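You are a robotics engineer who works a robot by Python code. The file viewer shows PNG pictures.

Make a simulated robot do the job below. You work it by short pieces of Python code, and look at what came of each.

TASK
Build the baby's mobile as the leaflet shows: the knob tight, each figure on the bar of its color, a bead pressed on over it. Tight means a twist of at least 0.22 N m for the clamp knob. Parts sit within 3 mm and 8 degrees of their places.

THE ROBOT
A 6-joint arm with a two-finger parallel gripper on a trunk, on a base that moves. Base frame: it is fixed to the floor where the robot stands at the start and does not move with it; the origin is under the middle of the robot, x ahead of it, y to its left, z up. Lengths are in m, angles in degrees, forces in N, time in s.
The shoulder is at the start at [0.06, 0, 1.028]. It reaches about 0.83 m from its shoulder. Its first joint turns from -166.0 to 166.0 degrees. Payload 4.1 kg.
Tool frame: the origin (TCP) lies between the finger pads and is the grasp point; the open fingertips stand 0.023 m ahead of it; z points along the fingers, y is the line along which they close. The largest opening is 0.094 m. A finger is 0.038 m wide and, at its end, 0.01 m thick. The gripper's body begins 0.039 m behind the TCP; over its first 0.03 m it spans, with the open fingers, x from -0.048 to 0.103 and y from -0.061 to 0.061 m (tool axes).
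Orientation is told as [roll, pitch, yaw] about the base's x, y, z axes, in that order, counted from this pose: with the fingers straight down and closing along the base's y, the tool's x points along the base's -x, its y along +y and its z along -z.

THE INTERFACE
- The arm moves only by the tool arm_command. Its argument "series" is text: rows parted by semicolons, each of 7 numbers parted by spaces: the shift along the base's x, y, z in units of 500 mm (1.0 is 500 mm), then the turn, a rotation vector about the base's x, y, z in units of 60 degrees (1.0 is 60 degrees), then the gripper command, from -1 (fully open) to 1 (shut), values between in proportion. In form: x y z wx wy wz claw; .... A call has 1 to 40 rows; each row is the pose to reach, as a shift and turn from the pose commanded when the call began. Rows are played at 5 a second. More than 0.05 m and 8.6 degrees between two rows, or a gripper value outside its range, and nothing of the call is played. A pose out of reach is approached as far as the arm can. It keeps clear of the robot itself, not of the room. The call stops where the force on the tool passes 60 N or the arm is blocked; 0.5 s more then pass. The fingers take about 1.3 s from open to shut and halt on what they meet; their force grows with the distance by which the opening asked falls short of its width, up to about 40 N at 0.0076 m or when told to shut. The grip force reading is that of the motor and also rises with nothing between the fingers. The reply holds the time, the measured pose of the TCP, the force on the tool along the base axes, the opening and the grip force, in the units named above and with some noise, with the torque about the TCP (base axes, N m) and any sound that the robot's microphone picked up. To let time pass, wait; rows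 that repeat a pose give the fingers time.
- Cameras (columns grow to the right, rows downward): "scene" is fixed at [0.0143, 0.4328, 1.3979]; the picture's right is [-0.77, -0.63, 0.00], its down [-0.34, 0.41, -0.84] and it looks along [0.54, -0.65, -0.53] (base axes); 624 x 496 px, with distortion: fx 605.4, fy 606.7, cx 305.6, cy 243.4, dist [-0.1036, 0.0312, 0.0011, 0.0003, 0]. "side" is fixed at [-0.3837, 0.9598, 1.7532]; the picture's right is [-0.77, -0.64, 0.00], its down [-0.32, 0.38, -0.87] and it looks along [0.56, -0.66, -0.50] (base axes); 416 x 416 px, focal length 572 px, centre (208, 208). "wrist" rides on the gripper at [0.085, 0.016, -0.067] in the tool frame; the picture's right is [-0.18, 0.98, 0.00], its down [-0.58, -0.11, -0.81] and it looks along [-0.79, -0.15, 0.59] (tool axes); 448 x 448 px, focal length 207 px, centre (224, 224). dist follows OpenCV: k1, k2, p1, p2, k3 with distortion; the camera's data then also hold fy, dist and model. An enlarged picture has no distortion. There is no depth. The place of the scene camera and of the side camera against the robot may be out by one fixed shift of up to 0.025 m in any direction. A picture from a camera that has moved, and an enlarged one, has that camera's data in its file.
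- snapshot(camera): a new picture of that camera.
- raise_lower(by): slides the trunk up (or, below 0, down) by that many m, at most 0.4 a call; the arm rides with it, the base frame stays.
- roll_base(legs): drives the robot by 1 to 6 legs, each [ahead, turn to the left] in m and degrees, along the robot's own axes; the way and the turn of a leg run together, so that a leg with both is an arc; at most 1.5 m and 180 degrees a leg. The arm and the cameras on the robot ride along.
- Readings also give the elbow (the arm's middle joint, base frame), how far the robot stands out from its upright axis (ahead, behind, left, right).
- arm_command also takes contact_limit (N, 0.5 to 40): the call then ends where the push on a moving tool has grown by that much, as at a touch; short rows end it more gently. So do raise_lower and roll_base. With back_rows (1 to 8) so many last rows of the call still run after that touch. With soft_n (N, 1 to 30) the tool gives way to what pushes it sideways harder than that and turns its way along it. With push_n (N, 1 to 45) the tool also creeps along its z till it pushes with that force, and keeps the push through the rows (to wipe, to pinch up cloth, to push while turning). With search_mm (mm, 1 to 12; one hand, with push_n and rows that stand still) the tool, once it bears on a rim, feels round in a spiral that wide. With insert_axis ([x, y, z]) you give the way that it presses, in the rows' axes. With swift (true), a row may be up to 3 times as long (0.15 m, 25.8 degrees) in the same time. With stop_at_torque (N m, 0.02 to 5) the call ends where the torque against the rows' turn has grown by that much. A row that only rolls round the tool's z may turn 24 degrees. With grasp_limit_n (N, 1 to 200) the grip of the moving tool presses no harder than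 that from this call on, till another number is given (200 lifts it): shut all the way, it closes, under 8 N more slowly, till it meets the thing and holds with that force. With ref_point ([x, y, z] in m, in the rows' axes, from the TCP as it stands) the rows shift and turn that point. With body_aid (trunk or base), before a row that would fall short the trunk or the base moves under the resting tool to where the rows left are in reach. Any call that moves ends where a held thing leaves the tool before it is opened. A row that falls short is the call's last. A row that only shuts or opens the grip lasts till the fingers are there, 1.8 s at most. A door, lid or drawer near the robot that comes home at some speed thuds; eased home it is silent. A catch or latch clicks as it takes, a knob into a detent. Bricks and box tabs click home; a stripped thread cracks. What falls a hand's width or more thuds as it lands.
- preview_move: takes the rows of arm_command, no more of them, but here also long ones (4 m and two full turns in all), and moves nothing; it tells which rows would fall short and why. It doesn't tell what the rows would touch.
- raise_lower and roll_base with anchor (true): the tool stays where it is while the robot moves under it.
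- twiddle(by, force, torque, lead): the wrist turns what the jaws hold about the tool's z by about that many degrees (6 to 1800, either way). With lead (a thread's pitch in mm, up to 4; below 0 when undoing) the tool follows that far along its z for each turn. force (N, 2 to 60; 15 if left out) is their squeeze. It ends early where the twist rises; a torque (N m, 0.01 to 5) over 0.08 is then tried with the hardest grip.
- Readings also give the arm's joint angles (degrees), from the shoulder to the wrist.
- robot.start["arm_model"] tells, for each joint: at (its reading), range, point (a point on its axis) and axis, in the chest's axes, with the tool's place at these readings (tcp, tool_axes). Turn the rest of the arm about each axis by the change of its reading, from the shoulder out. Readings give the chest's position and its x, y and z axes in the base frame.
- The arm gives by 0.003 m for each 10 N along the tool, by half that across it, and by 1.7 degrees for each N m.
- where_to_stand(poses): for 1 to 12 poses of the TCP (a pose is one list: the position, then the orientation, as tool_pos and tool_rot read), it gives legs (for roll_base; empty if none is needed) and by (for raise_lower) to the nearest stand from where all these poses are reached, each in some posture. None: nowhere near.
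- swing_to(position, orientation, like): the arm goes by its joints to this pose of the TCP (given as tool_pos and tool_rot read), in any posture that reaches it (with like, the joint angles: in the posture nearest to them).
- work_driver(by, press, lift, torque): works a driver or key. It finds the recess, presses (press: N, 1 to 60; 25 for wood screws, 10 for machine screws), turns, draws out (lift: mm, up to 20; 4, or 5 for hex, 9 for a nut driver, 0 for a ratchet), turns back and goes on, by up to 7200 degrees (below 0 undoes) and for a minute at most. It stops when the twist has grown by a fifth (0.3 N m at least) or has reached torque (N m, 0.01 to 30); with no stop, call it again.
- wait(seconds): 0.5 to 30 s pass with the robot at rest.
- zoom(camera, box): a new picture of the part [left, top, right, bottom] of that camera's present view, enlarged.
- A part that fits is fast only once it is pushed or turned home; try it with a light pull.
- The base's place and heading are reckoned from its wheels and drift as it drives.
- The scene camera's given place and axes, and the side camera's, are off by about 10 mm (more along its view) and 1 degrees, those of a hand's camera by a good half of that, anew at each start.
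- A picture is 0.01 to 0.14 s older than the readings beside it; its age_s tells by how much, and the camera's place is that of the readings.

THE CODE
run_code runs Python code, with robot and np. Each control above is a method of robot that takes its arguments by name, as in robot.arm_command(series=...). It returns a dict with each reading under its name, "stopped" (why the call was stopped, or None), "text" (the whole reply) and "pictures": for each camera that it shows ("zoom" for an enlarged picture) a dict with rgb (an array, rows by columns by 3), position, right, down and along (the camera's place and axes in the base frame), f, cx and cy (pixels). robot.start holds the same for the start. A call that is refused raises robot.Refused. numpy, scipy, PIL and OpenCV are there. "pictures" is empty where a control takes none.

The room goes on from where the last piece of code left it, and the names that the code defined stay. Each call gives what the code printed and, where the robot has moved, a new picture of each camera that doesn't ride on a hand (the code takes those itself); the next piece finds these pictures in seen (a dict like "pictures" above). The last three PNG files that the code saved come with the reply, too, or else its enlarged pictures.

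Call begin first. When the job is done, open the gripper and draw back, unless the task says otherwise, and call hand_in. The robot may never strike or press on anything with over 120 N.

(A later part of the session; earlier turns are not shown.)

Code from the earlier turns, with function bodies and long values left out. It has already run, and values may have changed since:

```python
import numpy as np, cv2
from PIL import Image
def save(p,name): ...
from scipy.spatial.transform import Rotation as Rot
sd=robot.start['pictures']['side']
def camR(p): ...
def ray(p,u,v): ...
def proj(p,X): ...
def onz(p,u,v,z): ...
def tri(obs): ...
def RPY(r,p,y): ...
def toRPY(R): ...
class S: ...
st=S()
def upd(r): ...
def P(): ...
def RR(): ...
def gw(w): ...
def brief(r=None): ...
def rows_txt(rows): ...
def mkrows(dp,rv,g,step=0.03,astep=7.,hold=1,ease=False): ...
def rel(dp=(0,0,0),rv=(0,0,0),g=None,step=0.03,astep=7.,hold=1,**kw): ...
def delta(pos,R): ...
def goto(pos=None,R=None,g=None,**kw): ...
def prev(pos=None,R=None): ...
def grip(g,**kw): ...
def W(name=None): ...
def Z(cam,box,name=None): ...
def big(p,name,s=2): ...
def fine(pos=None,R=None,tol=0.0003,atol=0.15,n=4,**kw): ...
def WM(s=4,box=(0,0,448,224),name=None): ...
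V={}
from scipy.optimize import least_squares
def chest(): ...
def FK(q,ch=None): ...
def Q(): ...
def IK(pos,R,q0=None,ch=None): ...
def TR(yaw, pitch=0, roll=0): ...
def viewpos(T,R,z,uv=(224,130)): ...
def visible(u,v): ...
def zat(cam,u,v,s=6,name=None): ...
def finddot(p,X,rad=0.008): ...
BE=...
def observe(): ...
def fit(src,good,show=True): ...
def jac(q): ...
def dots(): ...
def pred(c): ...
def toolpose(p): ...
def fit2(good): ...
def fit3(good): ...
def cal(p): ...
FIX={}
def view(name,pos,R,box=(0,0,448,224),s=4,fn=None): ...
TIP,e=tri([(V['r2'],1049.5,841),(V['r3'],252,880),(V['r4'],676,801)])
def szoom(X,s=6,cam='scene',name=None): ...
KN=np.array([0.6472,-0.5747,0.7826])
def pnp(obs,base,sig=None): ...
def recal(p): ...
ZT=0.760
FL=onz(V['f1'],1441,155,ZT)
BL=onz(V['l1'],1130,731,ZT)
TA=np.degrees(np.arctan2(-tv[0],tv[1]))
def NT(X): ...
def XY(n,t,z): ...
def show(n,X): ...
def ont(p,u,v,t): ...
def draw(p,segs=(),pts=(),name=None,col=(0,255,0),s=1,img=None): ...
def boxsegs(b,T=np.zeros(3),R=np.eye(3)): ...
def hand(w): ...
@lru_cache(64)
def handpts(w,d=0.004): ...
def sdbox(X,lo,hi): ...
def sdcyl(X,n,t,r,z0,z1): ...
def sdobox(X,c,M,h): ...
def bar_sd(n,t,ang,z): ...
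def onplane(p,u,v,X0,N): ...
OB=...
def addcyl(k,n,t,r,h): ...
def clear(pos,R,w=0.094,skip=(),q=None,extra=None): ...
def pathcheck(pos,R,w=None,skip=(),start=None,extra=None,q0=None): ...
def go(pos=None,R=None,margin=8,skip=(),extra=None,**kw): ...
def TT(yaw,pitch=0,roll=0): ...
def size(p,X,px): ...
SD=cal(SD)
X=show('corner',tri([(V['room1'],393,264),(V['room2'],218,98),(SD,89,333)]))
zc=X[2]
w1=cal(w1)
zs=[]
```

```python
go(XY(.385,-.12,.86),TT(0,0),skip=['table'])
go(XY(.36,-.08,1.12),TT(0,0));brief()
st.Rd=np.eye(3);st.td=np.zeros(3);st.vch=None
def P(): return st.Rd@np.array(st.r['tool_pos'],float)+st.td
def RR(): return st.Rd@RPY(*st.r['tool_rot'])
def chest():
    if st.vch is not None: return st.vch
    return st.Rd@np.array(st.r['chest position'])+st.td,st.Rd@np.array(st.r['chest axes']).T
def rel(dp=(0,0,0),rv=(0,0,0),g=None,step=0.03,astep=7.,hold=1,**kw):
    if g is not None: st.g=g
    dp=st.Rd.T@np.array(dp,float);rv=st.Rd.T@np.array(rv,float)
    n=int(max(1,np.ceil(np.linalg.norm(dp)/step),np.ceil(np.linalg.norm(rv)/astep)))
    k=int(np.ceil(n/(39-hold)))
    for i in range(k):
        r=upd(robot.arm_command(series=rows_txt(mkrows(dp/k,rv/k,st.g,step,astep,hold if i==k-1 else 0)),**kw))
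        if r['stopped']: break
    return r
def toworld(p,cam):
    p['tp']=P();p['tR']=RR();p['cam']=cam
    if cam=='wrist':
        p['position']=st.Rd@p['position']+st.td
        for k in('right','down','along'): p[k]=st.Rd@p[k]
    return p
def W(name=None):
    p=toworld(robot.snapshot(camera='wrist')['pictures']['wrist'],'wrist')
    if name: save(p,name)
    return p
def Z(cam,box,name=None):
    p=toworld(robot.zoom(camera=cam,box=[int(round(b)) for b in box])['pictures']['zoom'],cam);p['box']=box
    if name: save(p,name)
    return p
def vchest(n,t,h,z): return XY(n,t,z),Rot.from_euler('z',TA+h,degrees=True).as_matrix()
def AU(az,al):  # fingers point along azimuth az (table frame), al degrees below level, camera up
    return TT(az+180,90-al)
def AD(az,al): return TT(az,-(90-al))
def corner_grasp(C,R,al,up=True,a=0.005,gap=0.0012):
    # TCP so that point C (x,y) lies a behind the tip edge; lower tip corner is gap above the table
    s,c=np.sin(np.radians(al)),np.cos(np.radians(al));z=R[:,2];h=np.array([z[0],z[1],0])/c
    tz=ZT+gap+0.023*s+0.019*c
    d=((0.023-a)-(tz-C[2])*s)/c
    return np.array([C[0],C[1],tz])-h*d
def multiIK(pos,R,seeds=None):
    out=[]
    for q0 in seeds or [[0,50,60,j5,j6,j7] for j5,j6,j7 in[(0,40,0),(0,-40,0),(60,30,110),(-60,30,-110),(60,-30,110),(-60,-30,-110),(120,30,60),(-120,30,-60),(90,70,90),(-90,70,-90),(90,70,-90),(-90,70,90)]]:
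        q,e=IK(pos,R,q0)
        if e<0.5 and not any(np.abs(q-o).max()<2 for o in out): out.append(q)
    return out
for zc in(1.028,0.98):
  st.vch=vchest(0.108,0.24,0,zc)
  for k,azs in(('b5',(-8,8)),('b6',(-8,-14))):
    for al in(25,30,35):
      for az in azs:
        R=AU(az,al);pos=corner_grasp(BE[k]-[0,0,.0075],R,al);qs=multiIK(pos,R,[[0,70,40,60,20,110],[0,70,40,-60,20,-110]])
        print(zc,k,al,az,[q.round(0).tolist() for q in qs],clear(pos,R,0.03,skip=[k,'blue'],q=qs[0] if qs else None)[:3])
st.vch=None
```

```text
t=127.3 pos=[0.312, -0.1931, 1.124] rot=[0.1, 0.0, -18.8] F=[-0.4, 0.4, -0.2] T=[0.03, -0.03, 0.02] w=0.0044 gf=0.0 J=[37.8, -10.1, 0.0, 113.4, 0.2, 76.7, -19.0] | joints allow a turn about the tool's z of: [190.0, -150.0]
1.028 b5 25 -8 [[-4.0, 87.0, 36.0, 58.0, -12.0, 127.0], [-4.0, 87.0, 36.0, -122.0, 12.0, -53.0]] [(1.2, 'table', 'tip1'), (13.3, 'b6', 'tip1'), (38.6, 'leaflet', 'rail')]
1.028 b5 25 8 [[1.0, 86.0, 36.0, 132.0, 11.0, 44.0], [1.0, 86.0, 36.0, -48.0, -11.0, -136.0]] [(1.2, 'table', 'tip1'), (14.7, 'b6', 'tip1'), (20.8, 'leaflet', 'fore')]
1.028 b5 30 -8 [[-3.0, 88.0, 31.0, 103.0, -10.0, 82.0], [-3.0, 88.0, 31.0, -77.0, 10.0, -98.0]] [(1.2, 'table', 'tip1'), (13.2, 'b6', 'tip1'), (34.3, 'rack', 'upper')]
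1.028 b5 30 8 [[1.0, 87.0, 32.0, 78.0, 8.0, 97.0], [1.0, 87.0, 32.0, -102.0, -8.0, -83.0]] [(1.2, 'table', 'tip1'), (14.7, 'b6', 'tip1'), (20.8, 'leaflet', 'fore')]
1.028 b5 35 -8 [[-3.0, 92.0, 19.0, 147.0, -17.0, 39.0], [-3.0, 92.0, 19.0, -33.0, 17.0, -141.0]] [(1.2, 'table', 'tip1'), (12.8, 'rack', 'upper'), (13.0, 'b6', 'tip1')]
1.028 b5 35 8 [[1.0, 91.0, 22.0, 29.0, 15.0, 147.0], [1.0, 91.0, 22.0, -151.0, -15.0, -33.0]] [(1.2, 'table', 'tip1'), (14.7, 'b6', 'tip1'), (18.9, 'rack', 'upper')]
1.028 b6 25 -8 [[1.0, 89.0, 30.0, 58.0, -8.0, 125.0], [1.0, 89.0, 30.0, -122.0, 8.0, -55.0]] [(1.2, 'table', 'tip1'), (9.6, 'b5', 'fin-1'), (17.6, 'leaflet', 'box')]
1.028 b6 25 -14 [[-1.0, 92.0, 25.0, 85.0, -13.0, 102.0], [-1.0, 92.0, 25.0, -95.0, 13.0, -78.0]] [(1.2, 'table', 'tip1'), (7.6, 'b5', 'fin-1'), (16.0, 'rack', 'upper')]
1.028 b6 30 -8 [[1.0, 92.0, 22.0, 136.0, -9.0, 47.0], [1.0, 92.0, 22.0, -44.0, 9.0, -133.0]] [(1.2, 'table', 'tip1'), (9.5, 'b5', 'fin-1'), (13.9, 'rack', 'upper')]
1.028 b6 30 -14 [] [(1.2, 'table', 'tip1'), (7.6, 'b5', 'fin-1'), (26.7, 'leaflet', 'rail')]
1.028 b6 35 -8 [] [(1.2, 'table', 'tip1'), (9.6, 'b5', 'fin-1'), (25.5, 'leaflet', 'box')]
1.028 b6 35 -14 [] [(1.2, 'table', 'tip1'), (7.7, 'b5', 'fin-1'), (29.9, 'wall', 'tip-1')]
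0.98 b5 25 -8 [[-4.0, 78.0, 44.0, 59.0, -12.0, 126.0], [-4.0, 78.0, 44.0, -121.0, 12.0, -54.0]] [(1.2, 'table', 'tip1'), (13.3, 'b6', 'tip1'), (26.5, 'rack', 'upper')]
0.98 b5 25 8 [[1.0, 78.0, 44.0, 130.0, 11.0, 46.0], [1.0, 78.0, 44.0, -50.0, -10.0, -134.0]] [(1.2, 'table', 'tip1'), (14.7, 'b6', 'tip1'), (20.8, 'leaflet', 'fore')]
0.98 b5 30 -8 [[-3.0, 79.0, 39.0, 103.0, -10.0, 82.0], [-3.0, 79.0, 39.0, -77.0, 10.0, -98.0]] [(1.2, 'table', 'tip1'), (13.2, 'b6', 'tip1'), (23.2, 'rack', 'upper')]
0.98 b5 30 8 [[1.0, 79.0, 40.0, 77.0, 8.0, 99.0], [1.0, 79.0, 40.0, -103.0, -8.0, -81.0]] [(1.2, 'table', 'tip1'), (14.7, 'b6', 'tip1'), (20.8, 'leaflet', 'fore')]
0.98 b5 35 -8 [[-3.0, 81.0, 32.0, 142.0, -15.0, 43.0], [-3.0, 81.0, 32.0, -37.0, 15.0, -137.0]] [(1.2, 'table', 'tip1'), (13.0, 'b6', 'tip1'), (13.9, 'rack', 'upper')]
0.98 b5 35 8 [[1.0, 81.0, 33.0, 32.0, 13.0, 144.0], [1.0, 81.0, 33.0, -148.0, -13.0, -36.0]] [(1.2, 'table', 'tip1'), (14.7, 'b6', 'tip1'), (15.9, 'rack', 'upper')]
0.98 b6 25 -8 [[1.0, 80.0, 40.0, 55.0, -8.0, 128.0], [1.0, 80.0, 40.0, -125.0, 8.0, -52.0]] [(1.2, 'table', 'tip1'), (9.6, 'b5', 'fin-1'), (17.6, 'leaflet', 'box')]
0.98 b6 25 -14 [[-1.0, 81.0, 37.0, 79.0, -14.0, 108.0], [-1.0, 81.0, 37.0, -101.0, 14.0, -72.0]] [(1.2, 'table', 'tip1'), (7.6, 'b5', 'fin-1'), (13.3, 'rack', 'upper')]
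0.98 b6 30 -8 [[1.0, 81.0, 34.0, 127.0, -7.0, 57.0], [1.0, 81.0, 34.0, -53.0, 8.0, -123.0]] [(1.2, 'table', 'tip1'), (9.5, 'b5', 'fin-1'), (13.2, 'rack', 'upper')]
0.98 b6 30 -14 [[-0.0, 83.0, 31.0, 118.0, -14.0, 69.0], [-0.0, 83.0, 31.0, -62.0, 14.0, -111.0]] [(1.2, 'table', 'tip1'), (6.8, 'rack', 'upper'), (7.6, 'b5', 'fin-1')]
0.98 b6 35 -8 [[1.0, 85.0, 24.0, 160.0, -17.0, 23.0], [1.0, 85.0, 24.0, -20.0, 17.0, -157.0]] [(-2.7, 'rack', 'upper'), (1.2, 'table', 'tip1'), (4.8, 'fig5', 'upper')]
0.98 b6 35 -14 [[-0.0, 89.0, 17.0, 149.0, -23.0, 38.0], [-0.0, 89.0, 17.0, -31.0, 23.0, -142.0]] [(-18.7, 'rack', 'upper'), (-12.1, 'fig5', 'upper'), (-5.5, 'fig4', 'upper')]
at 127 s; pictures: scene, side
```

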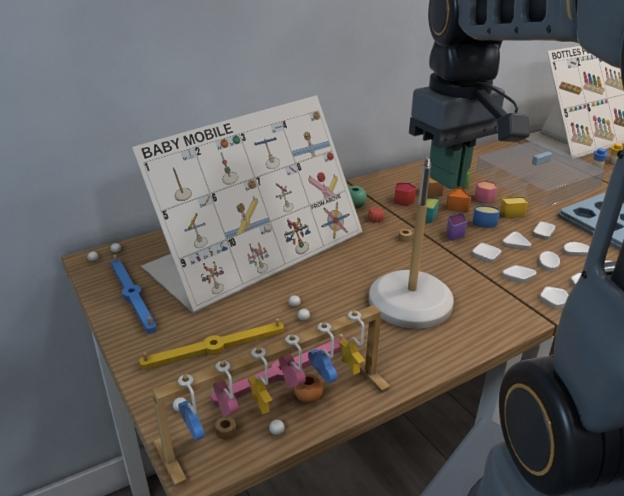

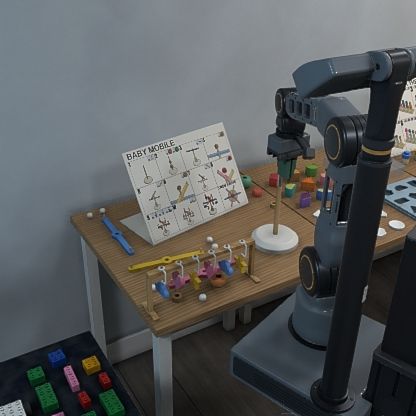

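```python
go([0.32,0,1.18],TR(0,0),g=-1);brief()
brief(upd(robot.raise_lower(by=0.08)))
def basepose():
    x,y,h=st.r['robot x, y, heading'];c,Rc=chest();return NT(c)[:2],np.degrees(np.arctan2(Rc[1,0],Rc[0,0]))-TA
print(basepose())
r=upd(robot.roll_base(legs=[[0,90-19.15]]));brief();print(r['robot x, y, heading'],basepose())
```

```text
t=129.3 pos=[0.3192, -0.0001, 1.1794] rot=[-0.1, -0.2, -0.1] F=[0.1, 0.3, 0.0] T=[0.01, -0.03, -0.04] w=0.0942 gf=0.0 J=[0.1, -21.3, 0.0, 113.3, -0.1, 87.9, 0.0] | joints allow a turn about the tool's z of: [170.0, -170.0]
t=130.8 pos=[0.3179, -0.0002, 1.2609] rot=[0.0, -0.2, -0.1] F=[-0.3, 0.4, -0.2] T=[-0.04, -0.01, 0.05] w=0.0942 gf=0.0 J=[0.0, -21.2, 0.0, 113.3, 0.0, 87.8, 0.1]
(array([-0.    , -0.0012]), np.float64(19.14667218013769))
t=134.2 pos=[0.0952, 0.3043, 1.2593] rot=[-0.1, -0.1, 72.6] F=[0.5, 0.2, -1.1] T=[0.0, 0.0, -0.02] w=0.0942 gf=0.1 J=[-0.1, -21.3, 0.0, 113.4, 0.0, 87.8, 0.2]
[0.0025, 0.0004, 73.0] (array([-0.0001, -0.0013]), np.float64(91.84596564015513))
at 134 s; pictures: scene, side
```

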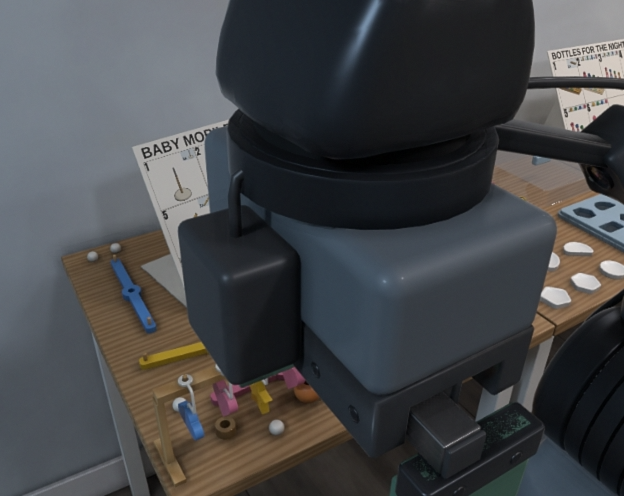

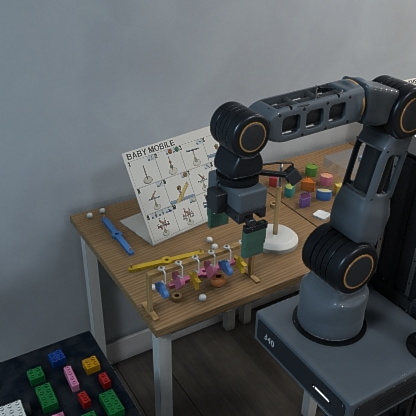

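```python
r=upd(robot.roll_base(legs=[[0.235,0]]));brief();print(r['robot x, y, heading'],basepose())
if not r['stopped']:
    r=upd(robot.roll_base(legs=[[0,-basepose()[1]+1.5]]));brief();print(r['robot x, y, heading'],basepose())
V['L0']=cal(WM(2,name='a.png'))
```

```text
t=136.0 pos=[0.1624, 0.5247, 1.26] rot=[0.0, -0.1, 72.6] F=[0.0, -1.0, 0.4] T=[0.02, 0.01, -0.03] w=0.0942 gf=0.0 J=[-0.1, -21.3, 0.0, 113.3, 0.0, 87.9, 0.2]
[0.0694, 0.2232, 72.6] (array([-0.0079,  0.2298]), np.float64(91.86955045527237))
t=140.0 pos=[0.3703, 0.1188, 1.2588] rot=[-0.1, -0.1, -18.8] F=[0.4, -0.2, -0.5] T=[0.02, -0.02, -0.05] w=0.0942 gf=0.1 J=[-0.1, -21.2, 0.0, 113.4, 0.0, 87.8, 0.2]
[0.0675, 0.2187, -18.8] (array([-0.0088,  0.2308]), np.float64(0.42364340987939286))
at 140 s; pictures: scene, side, a.png
```

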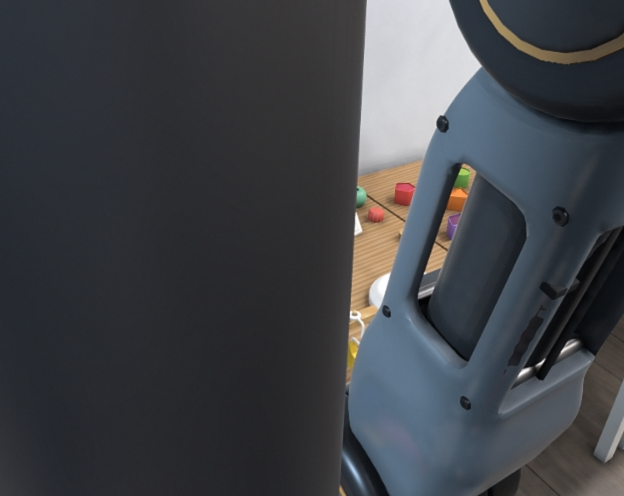

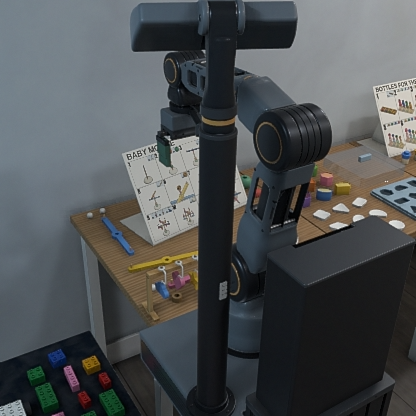

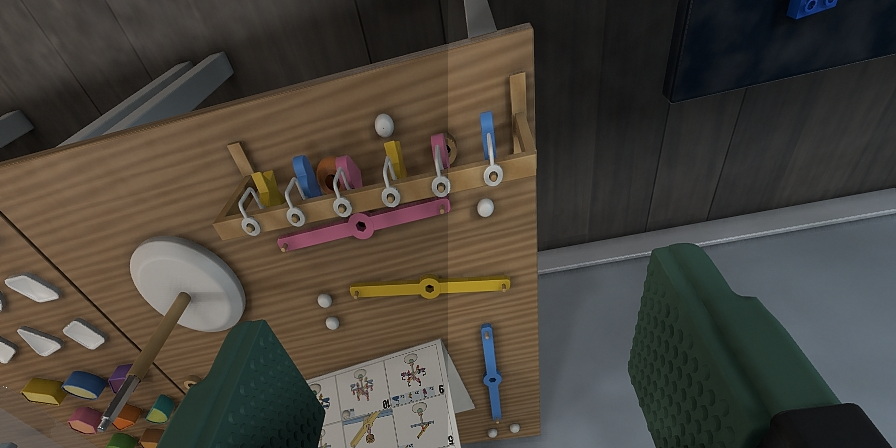

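```python
def regfit(obs,apply=True):
    c=chest()[0].copy();c[2]=0
    def mk(x):
        Rz=Rot.from_euler('z',x[2]).as_matrix();return Rz,c-Rz@c+[x[0],x[1],0]
    def f(x):
        Rz,t=mk(x);out=[]
        for p,X,u,v in obs:
            Xo=Rz.T@(np.array(X)-t);out+=list((proj(p,Xo)[0]-[u,v])/p['f']*((Xo-p['position'])@p['along'])*1000)
        return np.array(out)
    s=least_squares(f,np.zeros(3),x_scale=0.001,loss='soft_l1');Rz,t=mk(s.x)
    print('reg',s.x[:2]*1000,np.degrees(s.x[2]).round(2),s.fun.round(1))
    if apply: st.Rd=Rz@st.Rd;st.td=Rz@st.td+t
def seedots(keys,srch=2.0):
    w=cal(W());obs=[]
    for k in keys:
        X=BE[k]
        if (X-w['position'])@w['along']<0.03: continue
        u,v=proj(w,X)[0]
        if not visible(u,v): continue
        p=cal(zat('wrist',u,v));p['srch']=srch;d=finddot(p,X,0.01)
        if d and d[2]>0.08: obs.append((p,X,d[0],d[1]))
        else: print('no dot',k,d)
    return obs
L0=V['L0']
regfit([(L0,BE['b3'],384,128),(L0,BE['b4'],485,210),(L0,BE['b1'],332,325),(L0,BE['b2'],324,303),(L0,BE['b5'],515,430),(L0,TIP,104,427)])
regfit(seedots(['b1','b2','b3','b4']));print(basepose())
```

```text
reg [ 9.0336 -4.4149] 0.06 [ 0.2 -1.4  1.8  0.2 -0.8  1.  -0.3  0.1  1.4  2.8 -7.4  3.9]
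reg [-0.1398  1.6983] -0.11 [-0.1  0.3 -0.1  0.2  0.1 -0.4  0.1  0.1]
(array([0.0005, 0.2311]), np.float64(0.38061200128505135))
at 140 s; pictures: 337_zoom.png, 338_zoom.png, 339_zoom.png
```

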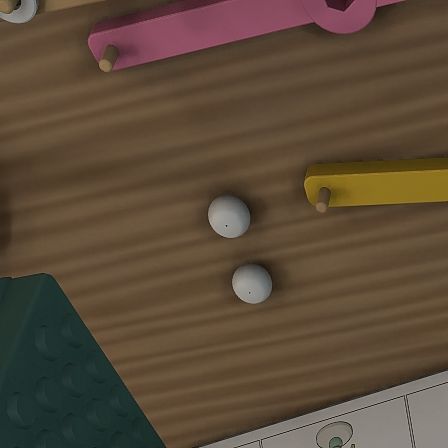

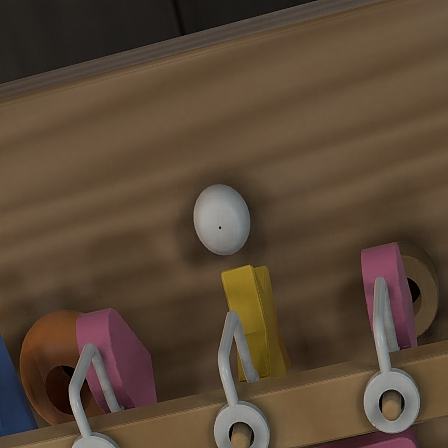

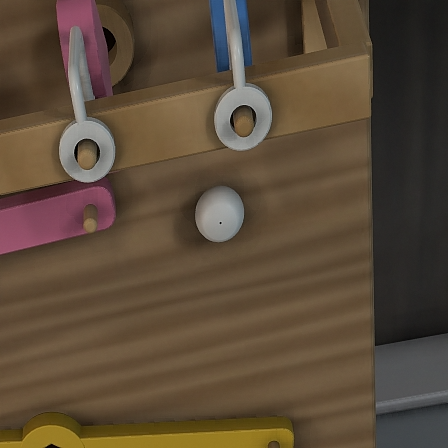

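```python
r=upd(robot.roll_base(legs=[[0.106,0]],contact_limit=10));brief();print(basepose())
regfit(seedots(['b1','b2','b3','b4']));print(basepose())
brief(upd(robot.raise_lower(by=-0.08)))
go(XY(.56,.22,1.05),TT(0,10),hold=3)
regfit(seedots(['b1','b2','b3','b4','b5','b6']));print(basepose(),chest()[0])
V['L1']=cal(WM(2,name='a.png'))
```

```text
t=142.8 pos=[0.4698, 0.0843, 1.2603] rot=[0.0, -0.1, -19.1] F=[0.3, 0.0, -0.2] T=[-0.06, 0.0, -0.01] w=0.0942 gf=0.1 J=[-0.1, -21.2, 0.0, 113.4, 0.0, 87.8, 0.2]
(array([0.1067, 0.2318]), np.float64(0.25378810761456094))
reg [ 0.7901 -1.9289] 0.17 [-0.   0.   0.1 -0.1 -0.   0. ]
(array([0.1081, 0.2303]), np.float64(0.42847989152676647))
t=144.3 pos=[0.4703, 0.0843, 1.1803] rot=[0.0, -0.1, -19.1] F=[0.4, -0.4, 0.2] T=[0.03, 0.01, 0.01] w=0.0942 gf=0.0 J=[-0.1, -21.3, 0.0, 113.4, 0.0, 87.7, 0.3]
reg [-1.4225  0.1177] -0.0 [-0.1  0.1 -0.1  0.   0.1 -0. ]
(array([0.1063, 0.2303]), np.float64(0.42743230299112867)) [0.1759 0.1827 1.0293]
at 147 s; pictures: scene, side, a.png
```

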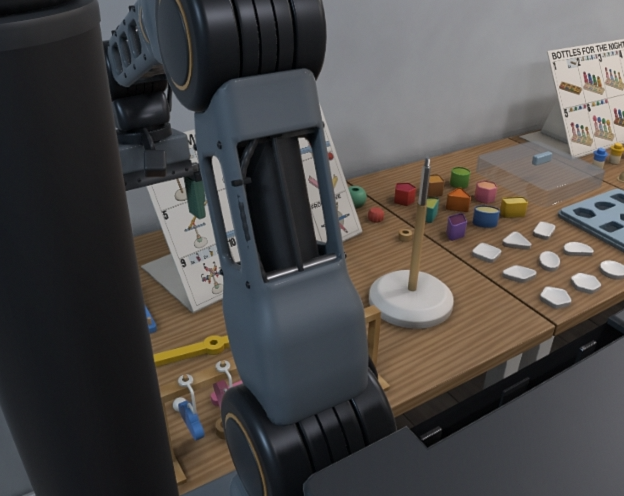

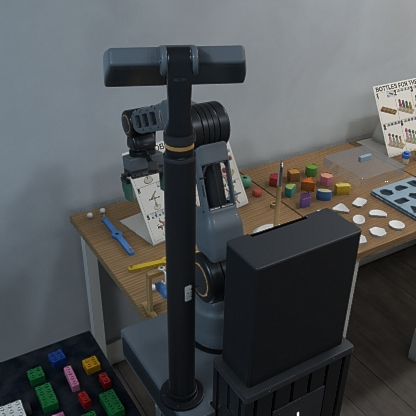

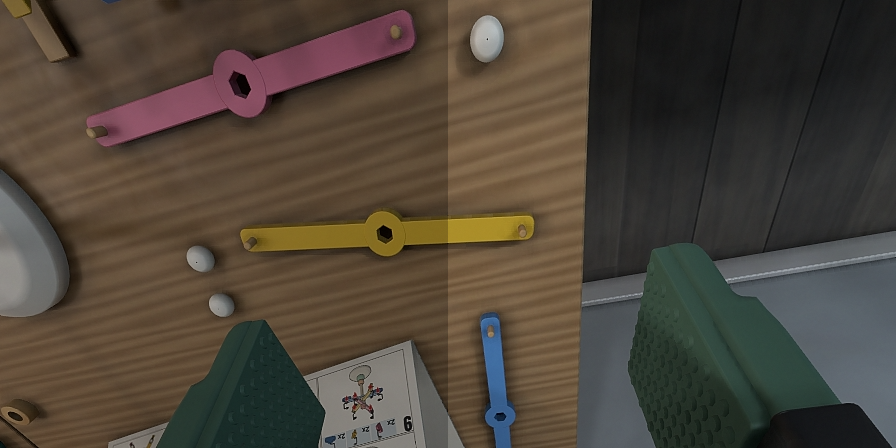

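```python
G=XY(.738,.2235,ZT+.023+.002)
go(XY(.70,.235,1.0),TT(-1,0),g=gw(0.04))
go(XY(.725,.228,.90),TT(-1,0))
go(G+[0,0,.035],TT(-1,0),hold=3);brief()
p=cal(WM(3,(75,60,373,209)))
draw(p,boxsegs([(-.119,.119),(-.008,.008),(0,.011)],XY(.7981,.2227,ZT),Rot.from_euler('z',TA-0.9,degrees=True).as_matrix()),name='a.png');
print(pathcheck(G,TT(-1,0),skip=['table']))
```

```text
t=150.7 pos=[0.7606, -0.0253, 0.821] rot=[0.0, -0.2, -20.3] F=[0.09, 0.15, -0.3] T=[-0.03, -0.02, 0.03] w=0.0402 gf=0.1 J=[1.0, 56.3, 0.0, 70.7, 0.0, 52.6, 0.6] | joints allow a turn about the tool's z of: [170.0, -170.0]
([(11.8, 'blue', 'tip1', 1.0), (15.7, 'leaflet', 'motor', 0.67), (64.8, 'yellow', 'cam', 1.0)], 0.0, array([ 1.1594, 60.7428, 69.1668,  0.0139, 50.0899,  0.2669]))
at 151 s; pictures: scene, side, a.png
```

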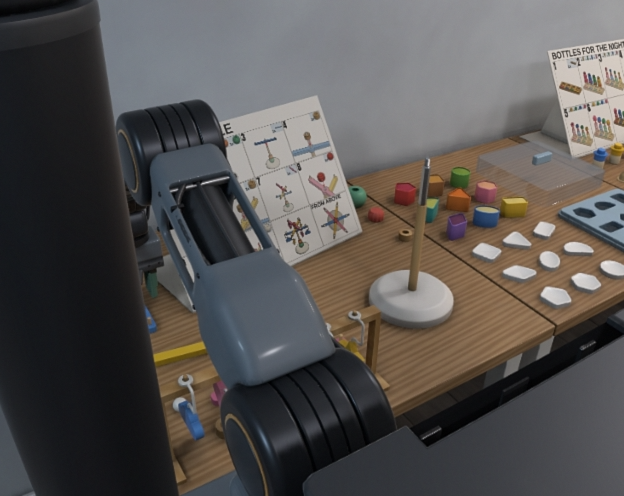

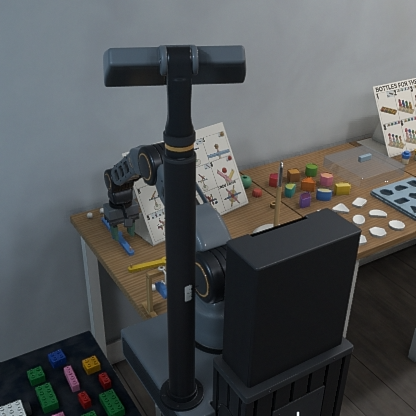

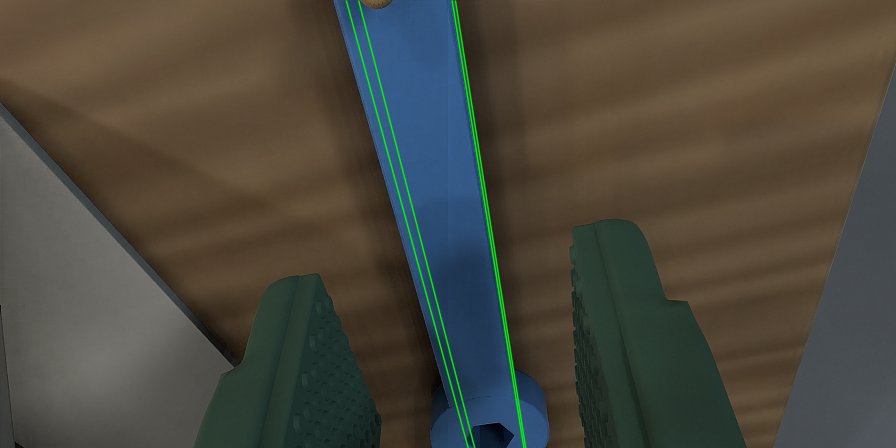

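```python
def rel_to(pos,R=None,**kw):
    dp,rv=delta(pos,R);return rel(dp,rv,**kw)
G=XY(.738,.2226,ZT+.023+.002)
brief(rel_to(G,TT(-1,0),step=0.005,contact_limit=4))
brief(grip(1,grasp_limit_n=30))
brief(rel([0,0,0.04],step=0.01,hold=3))
p=cal(WM(3,(75,90,373,239),'a.png'))
def barpts(hubx): # points of a held bar in the tool frame; hub at tool x=hubx, bar spans z 0.013..0.025
    xs=np.linspace(-.12,.12,49)
    A=np.array([[hubx+x,y,z] for x in xs for y in(-.009,.009) for z in(.014,.025)]+[[hubx+s*.11,0,.001] for s in(1,-1)]+[[hubx,s*.017,z] for s in(1,-1) for z in(.014,.025)])
    return A
st.held=barpts(-0.060);del OB['blue']
```

```text
t=152.7 pos=[0.7619, -0.0296, 0.7853] rot=[0.0, -0.2, -20.3] F=[0.9, 0.7, -1.2] T=[0.05, -0.02, 0.01] w=0.0402 gf=0.1 J=[1.2, 60.5, 0.0, 69.5, 0.0, 49.8, 0.3] | joints allow a turn about the tool's z of: [170.0, -170.0]
t=154.5 pos=[0.762, -0.03, 0.7849] rot=[0.3, 0.1, -20.4] F=[-0.22, -0.02, 0.15] T=[-0.01, 0.06, 0.02] w=0.017 gf=27.4 J=[1.3, 60.8, 0.0, 68.9, 0.3, 50.4, 0.0] | joints allow a turn about the tool's z of: [170.0, -170.0]
t=156.0 pos=[0.7602, -0.0291, 0.8276] rot=[0.3, 0.1, -20.4] F=[-0.03, -0.36, 0.12] T=[0.0, 0.0, -0.02] w=0.017 gf=27.4 J=[1.4, 56.0, 0.0, 70.2, 0.3, 53.9, -0.1] | joints allow a turn about the tool's z of: [170.0, -170.0]
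at 156 s; pictures: scene, side, a.png
```

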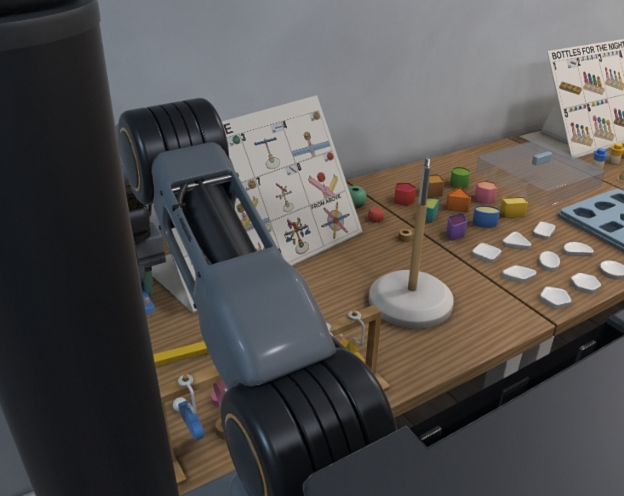

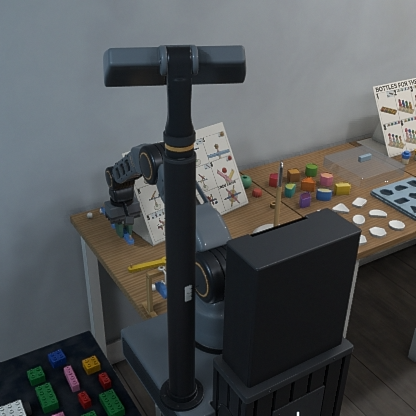

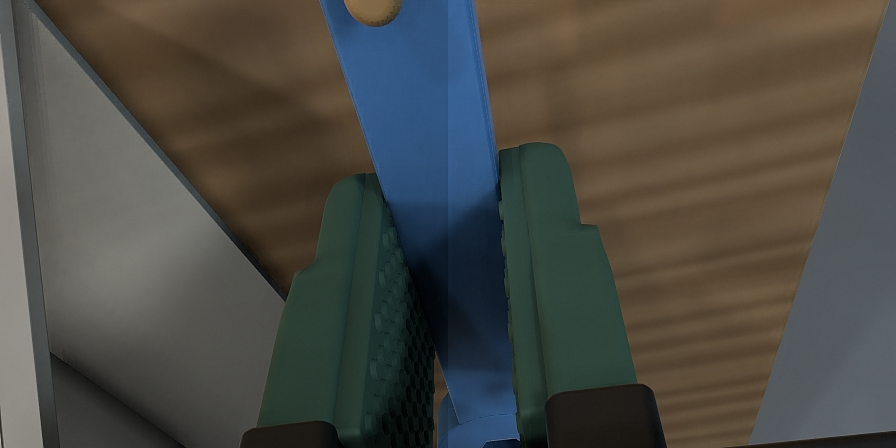

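```python
go(XY(.66,.235,.85),TT(0,0))
go(XY(.61,.20,.85),TT(45,0))
go(XY(.56,.13,.84),TT(87,0))
go(XY(.5385,.11,.81),TT(87,0),hold=3)
print(pathcheck(XY(.5385,.11,.785),TT(87,0),w=0.028,skip=['table'],extra=st.held))
p=cal(WM(2,name='a.png'))
```

```text
t=158.0 pos=[0.6925, 0.0113, 0.8488] rot=[-0.2, 0.0, -19.0] F=[-0.7, 0.7, 0.1] T=[-0.04, 0.0, -0.01] w=0.0 gf=15.8 J=[-0.4, 41.1, 0.0, 94.6, -0.2, 44.4, 0.7] STOPPED: stopped in row 4: the held thing left the tool; the commanded pose is now the measured one | joints allow a turn about the tool's z of: [170.0, -170.0] | stopped in row 4: the held thing left the tool; the commanded pose is now the measured one
Traceback (most recent call last):
  File "code42", line 2, in <module>
    go(XY(.66,.235,.85),TT(0,0))
    ~~^^^^^^^^^^^^^^^^^^^^^^^^^^
  File "code30", line 80, in go
    if r['stopped'] or 'out of reach' in r['text']: brief(r);raise RuntimeError('stopped')
                                                             ^^^^^^^^^^^^^^^^^^^^^^^^^^^^^
RuntimeError: stopped
at 158 s; pictures: scene, side
```

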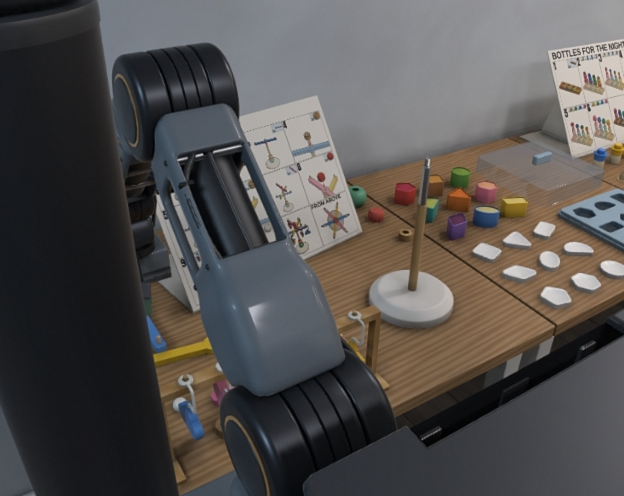

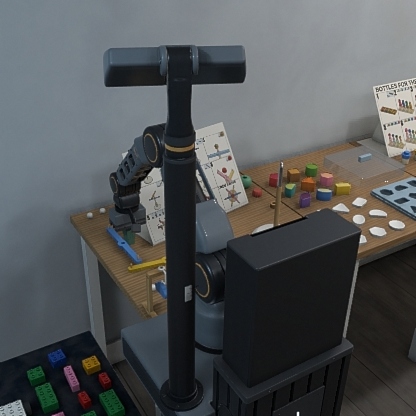

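```python
st.held=None
pl=p
draw(pl,boxsegs([(-.18,.06),(-.009,.009),(.014,.025)],pl['T'],pl['R']),pts=[pl['T']+pl['R']@[.0495,0,.002]],name='b.png')
go(XY(.66,.235,.93),TT(0,0),g=-1,hold=3);brief()
V['L2']=cal(WM(3,(0,0,447,298),name='a.png'))
Z('side',[80,195,180,295],'c.png');
```

```text
t=159.5 pos=[0.6931, 0.0083, 0.9284] rot=[0.1, 0.1, -19.5] F=[-0.22, -0.08, 0.21] T=[-0.01, -0.02, 0.0] w=0.0941 gf=0.1 J=[0.0, 32.8, 0.0, 92.7, 0.1, 54.5, 0.6] | joints allow a turn about the tool's z of: [170.0, -170.0]
at 160 s; pictures: scene, side, b.png, a.png, c.png
```

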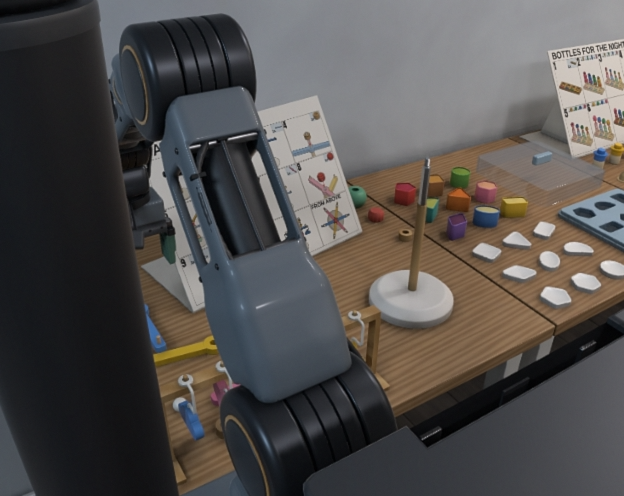

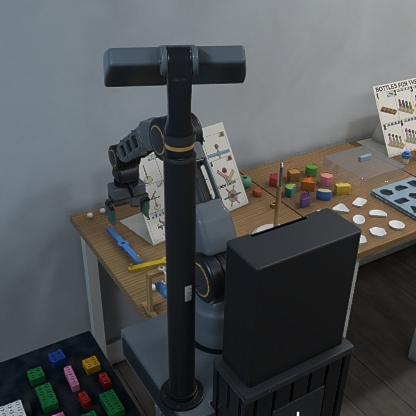

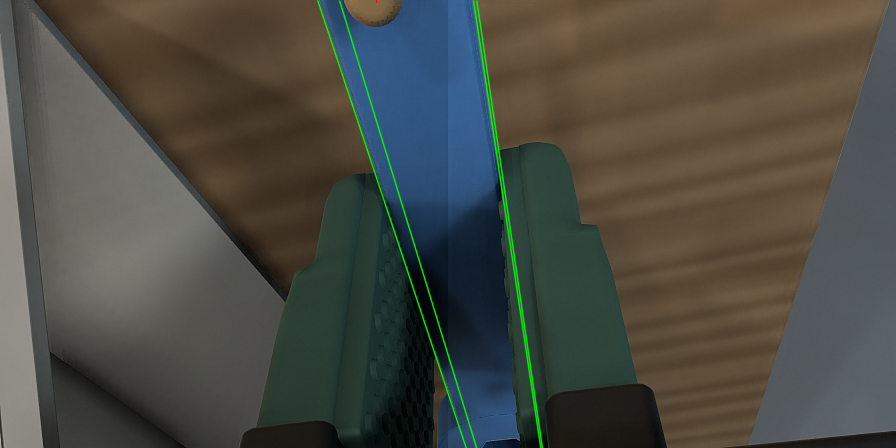

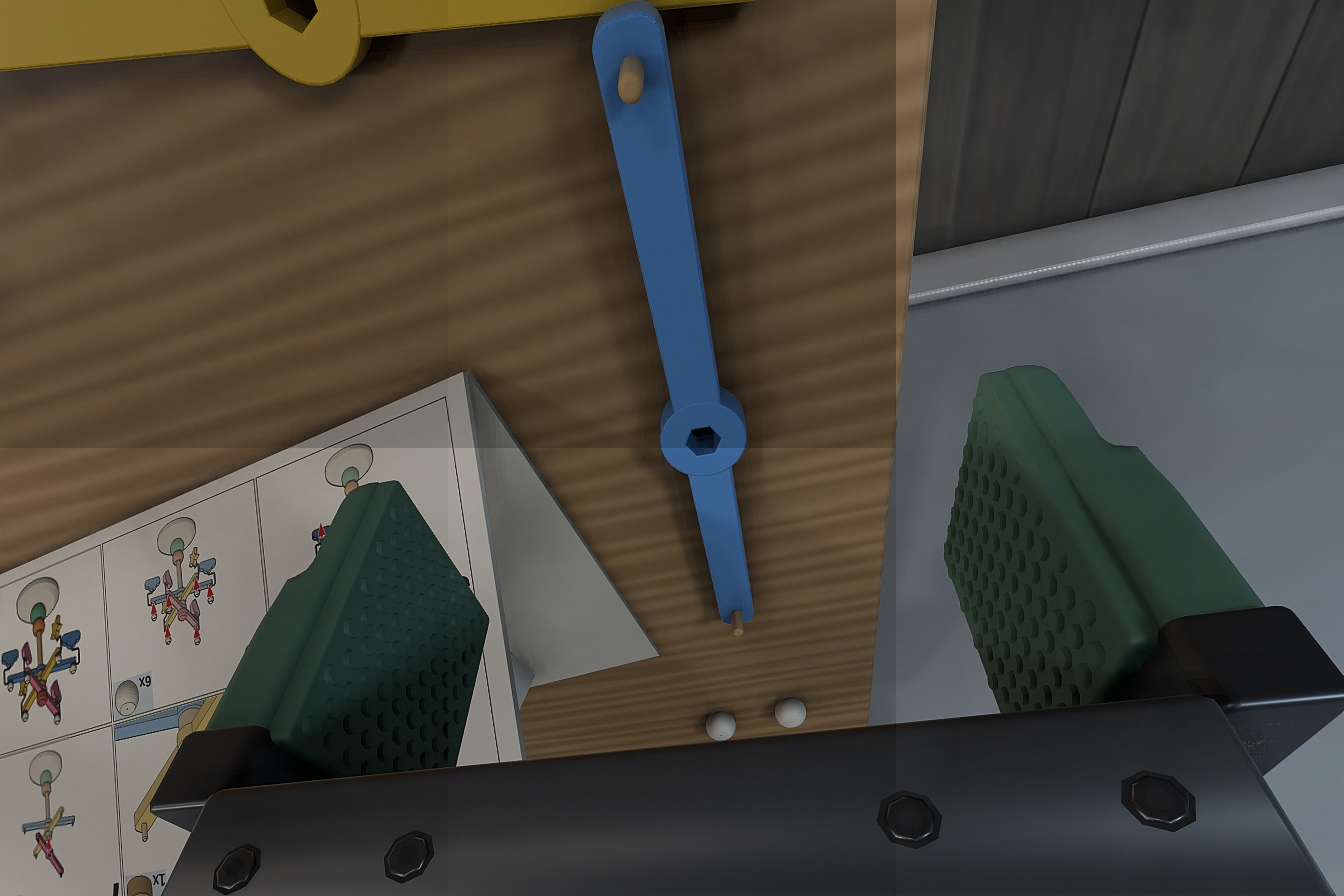

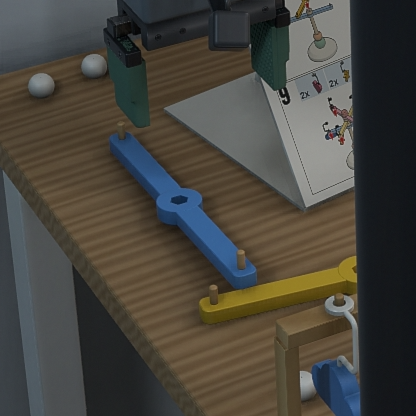

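```python
L2=V['L2']
H=show('hub',onz(L2,703,440,.771));A=show('near',onz(L2,630,91,.783));B=show('far',onz(L2,738,631,.783));print(np.linalg.norm(A-B),NT((A+B)/2),np.degrees(np.arctan2(*NT(B-A)[1::-1])))
show('yel hub edge',onz(L2,320,85,.771));show('yel edge',onz(L2,560,20,.771));show('yel edge',onz(L2,10,68,.771))
print(onz(L2,790,714,.775)-BE['b5'],onz(L2,721,736,.775)-BE['b6'])
def totool(p,u,v,z=None,x=None,y=None):
    o,d=ray(p,u,v);o=p['R'].T@(o-p['T']);d=p['R'].T@d
    i,val=(2,z) if z is not None else (0,x) if x is not None else (1,y)
    return (o+d*(val-o[i])/d[i])
for x in(-.04,-.043,-.046): print('hub near edge in tool',totool(pl,485,414,x=x)*1000)
print('peg',[totool(pl,373,-3,x=x)*1000 for x in(.048,.05,.052)])
```

```text
hub [0.7341 0.2295 0.771 ]
near [0.6246 0.2284 0.783 ]
far [0.8415 0.2302 0.783 ]
0.2169633981319399 [0.733  0.2293 0.783 ] 0.48561993005416215
yel hub edge [0.6089 0.1464 0.771 ]
yel edge [0.6102 0.2134 0.771 ]
yel edge [0.5896 0.0686 0.771 ]
[-0.0122  0.0027  0.    ] [-0.0007 -0.001   0.    ]
hub near edge in tool [-40.      -2.1761  13.3195]
hub near edge in tool [-43.      -2.5546  15.4526]
hub near edge in tool [-46.      -2.9332  17.5857]
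peg [array([48.    , -1.2106,  6.8036]), array([50.    , -0.1718,  1.0331]), array([52.    ,  0.867 , -4.7374])]
at 160 s; pictures: none, as the robot has not moved
```

```python
OB['blue']=bar_sd(.7338,.2295,0.5,.76)
G=XY(.7338+.040,.2298,ZT+.023)
go(XY(.76,.232,.88),TT(0.5,0),g=gw(0.04))
go(G+[0,0,.02],TT(0.5,0),hold=3,margin=5);brief()
brief(rel([0,0,-0.025],step=0.003,contact_limit=3))
brief(rel([0,0,0.0006]))
brief(grip(1,grasp_limit_n=200))
ims=[]
def zz():
    p=cal(Z('wrist',[140,30,290,180]));ims.append(p);return p
zz()
brief(rel([0,0,0.005],step=0.003,hold=2));zz()
for i in range(2):
    brief(upd(robot.wait(seconds=2)));zz()
Image.fromarray(np.hstack([p['rgb'] for p in ims])).save('a.png')
```

```text
t=162.6 pos=[0.7995, -0.0345, 0.8046] rot=[0.0, 0.3, -18.6] F=[0.03, -0.13, -0.18] T=[0.0, -0.01, -0.01] w=0.0398 gf=0.1 J=[0.5, 66.6, 0.0, 53.6, 0.0, 60.1, -0.8] | joints allow a turn about the tool's z of: [170.0, -170.0]
t=165.1 pos=[0.799, -0.0354, 0.7826] rot=[0.0, 0.3, -18.6] F=[-0.2, -0.3, 0.4] T=[0.01, -0.01, -0.01] w=0.0398 gf=0.1 J=[0.6, 68.8, 0.0, 53.2, 0.0, 58.2, -0.9] STOPPED: stopped in row 10: the force on the tool changed by as much as was asked; the commanded pose now lies on the row's line, as far along as the tool got | joints allow a turn about the tool's z of: [170.0, -170.0] | stopped in row 10: the force on the tool changed by as much as was asked; the commanded pose now lies on the row's line, as far along as the tool got
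t=165.5 pos=[0.7993, -0.0356, 0.783] rot=[0.0, 0.3, -18.6] F=[1.4, 0.5, 1.2] T=[-0.03, -0.02, 0.0] w=0.0398 gf=0.1 J=[0.6, 69.1, 0.0, 52.7, 0.0, 58.4, -0.9] | joints allow a turn about the tool's z of: [170.0, -170.0]
t=166.9 pos=[0.7992, -0.0355, 0.783] rot=[0.0, 0.2, -18.5] F=[0.11, 0.17, 0.08] T=[0.05, 0.04, 0.04] w=0.0167 gf=40.2 J=[0.6, 69.1, 0.0, 52.7, 0.0, 58.4, -0.9] | joints allow a turn about the tool's z of: [170.0, -170.0]
t=167.8 pos=[0.7991, -0.0345, 0.7885] rot=[-0.1, 0.2, -18.6] F=[-0.33, 0.18, -0.02] T=[0.03, -0.03, 0.01] w=0.0167 gf=39.6 J=[0.6, 68.5, 0.0, 53.0, 0.0, 58.7, -0.9] | joints allow a turn about the tool's z of: [170.0, -170.0]
t=169.8 pos=[0.7991, -0.0345, 0.7886] rot=[-0.1, 0.2, -18.6] F=[-0.08, -0.03, -0.6] T=[-0.03, 0.02, -0.01] w=0.0167 gf=40.7 J=[0.6, 68.5, 0.0, 53.0, 0.0, 58.7, -0.9]
t=171.8 pos=[0.7992, -0.0345, 0.7886] rot=[-0.1, 0.2, -18.6] F=[-0.15, -0.14, -0.19] T=[-0.02, -0.03, -0.01] w=0.0167 gf=40.1 J=[0.6, 68.5, 0.0, 53.0, 0.0, 58.7, -0.9]
at 172 s; pictures: scene, side, a.png
```

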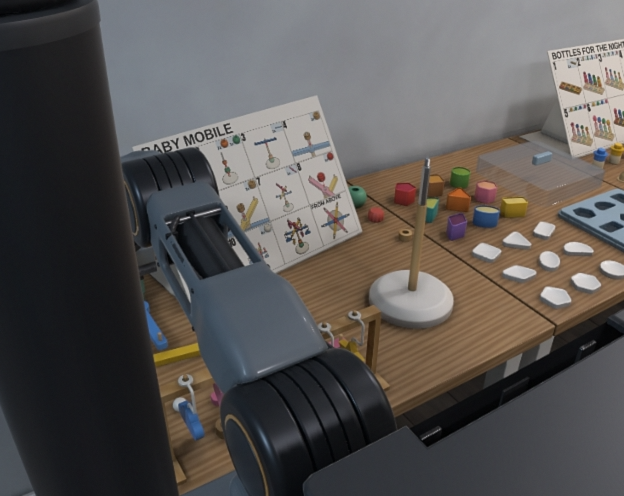

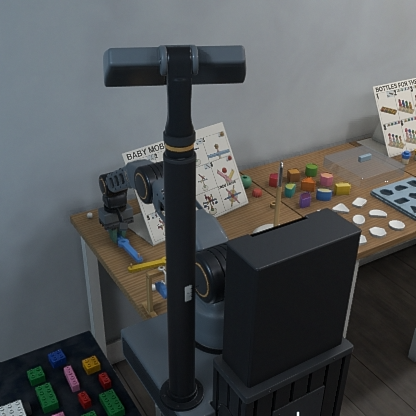

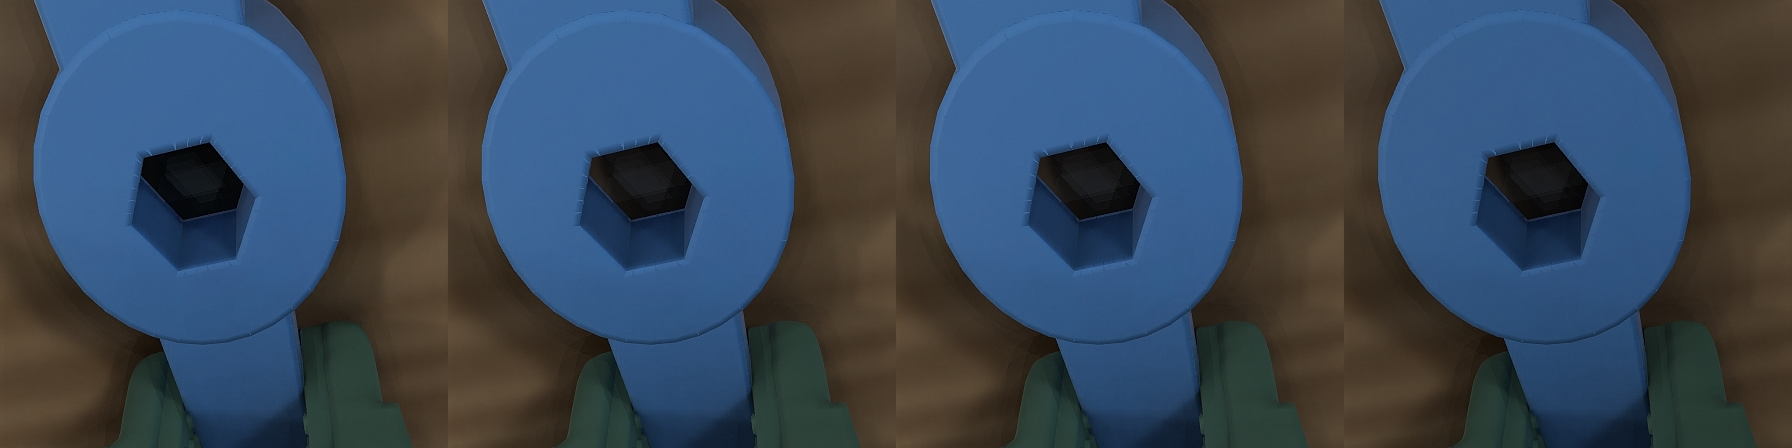

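```python
st.held=barpts(0.040)-[0,0,.002];del OB['blue']
ims=ims[-1:]
rel([0,0,0.035],step=0.008)
go(XY(.67,.235,.825),TT(0,0),step=0.012,hold=2);zz()
go(XY(.62,.19,.825),TT(-50,0),step=0.012,astep=5);
go(XY(.5385,.13,.825),TT(-93,0),step=0.012,astep=5,hold=2);zz()
go(XY(.5385,.13,.805),TT(-93,0),step=0.008,hold=2);brief()
Image.fromarray(np.hstack([p['rgb'] for p in ims])).save('b.png')
print(pathcheck(XY(.5385,.13,.784),TT(-93,0),w=0.028,skip=['table'],extra=st.held))
p=cal(WM(2,name='a.png'))
```

```text
t=181.5 pos=[0.5432, -0.0486, 0.8058] rot=[0.1, -0.1, -112.1] F=[-0.11, -0.08, -0.6] T=[0.0, 0.02, 0.02] w=0.0167 gf=40.0 J=[15.4, 33.7, 0.0, 120.0, -0.2, 26.2, 78.0] | joints allow a turn about the tool's z of: [90.0, -250.0]
([(12.4, 'yellow', 'tip1', 1.0), (19.9, 'pink', 'tip-1', 1.0), (30.6, 'b4', 'held', 0.5)], 0.0, array([ 15.5707,  37.3432, 119.2038,   0.0092,  23.4515,  77.8583]))
at 182 s; pictures: scene, side, b.png, a.png
```

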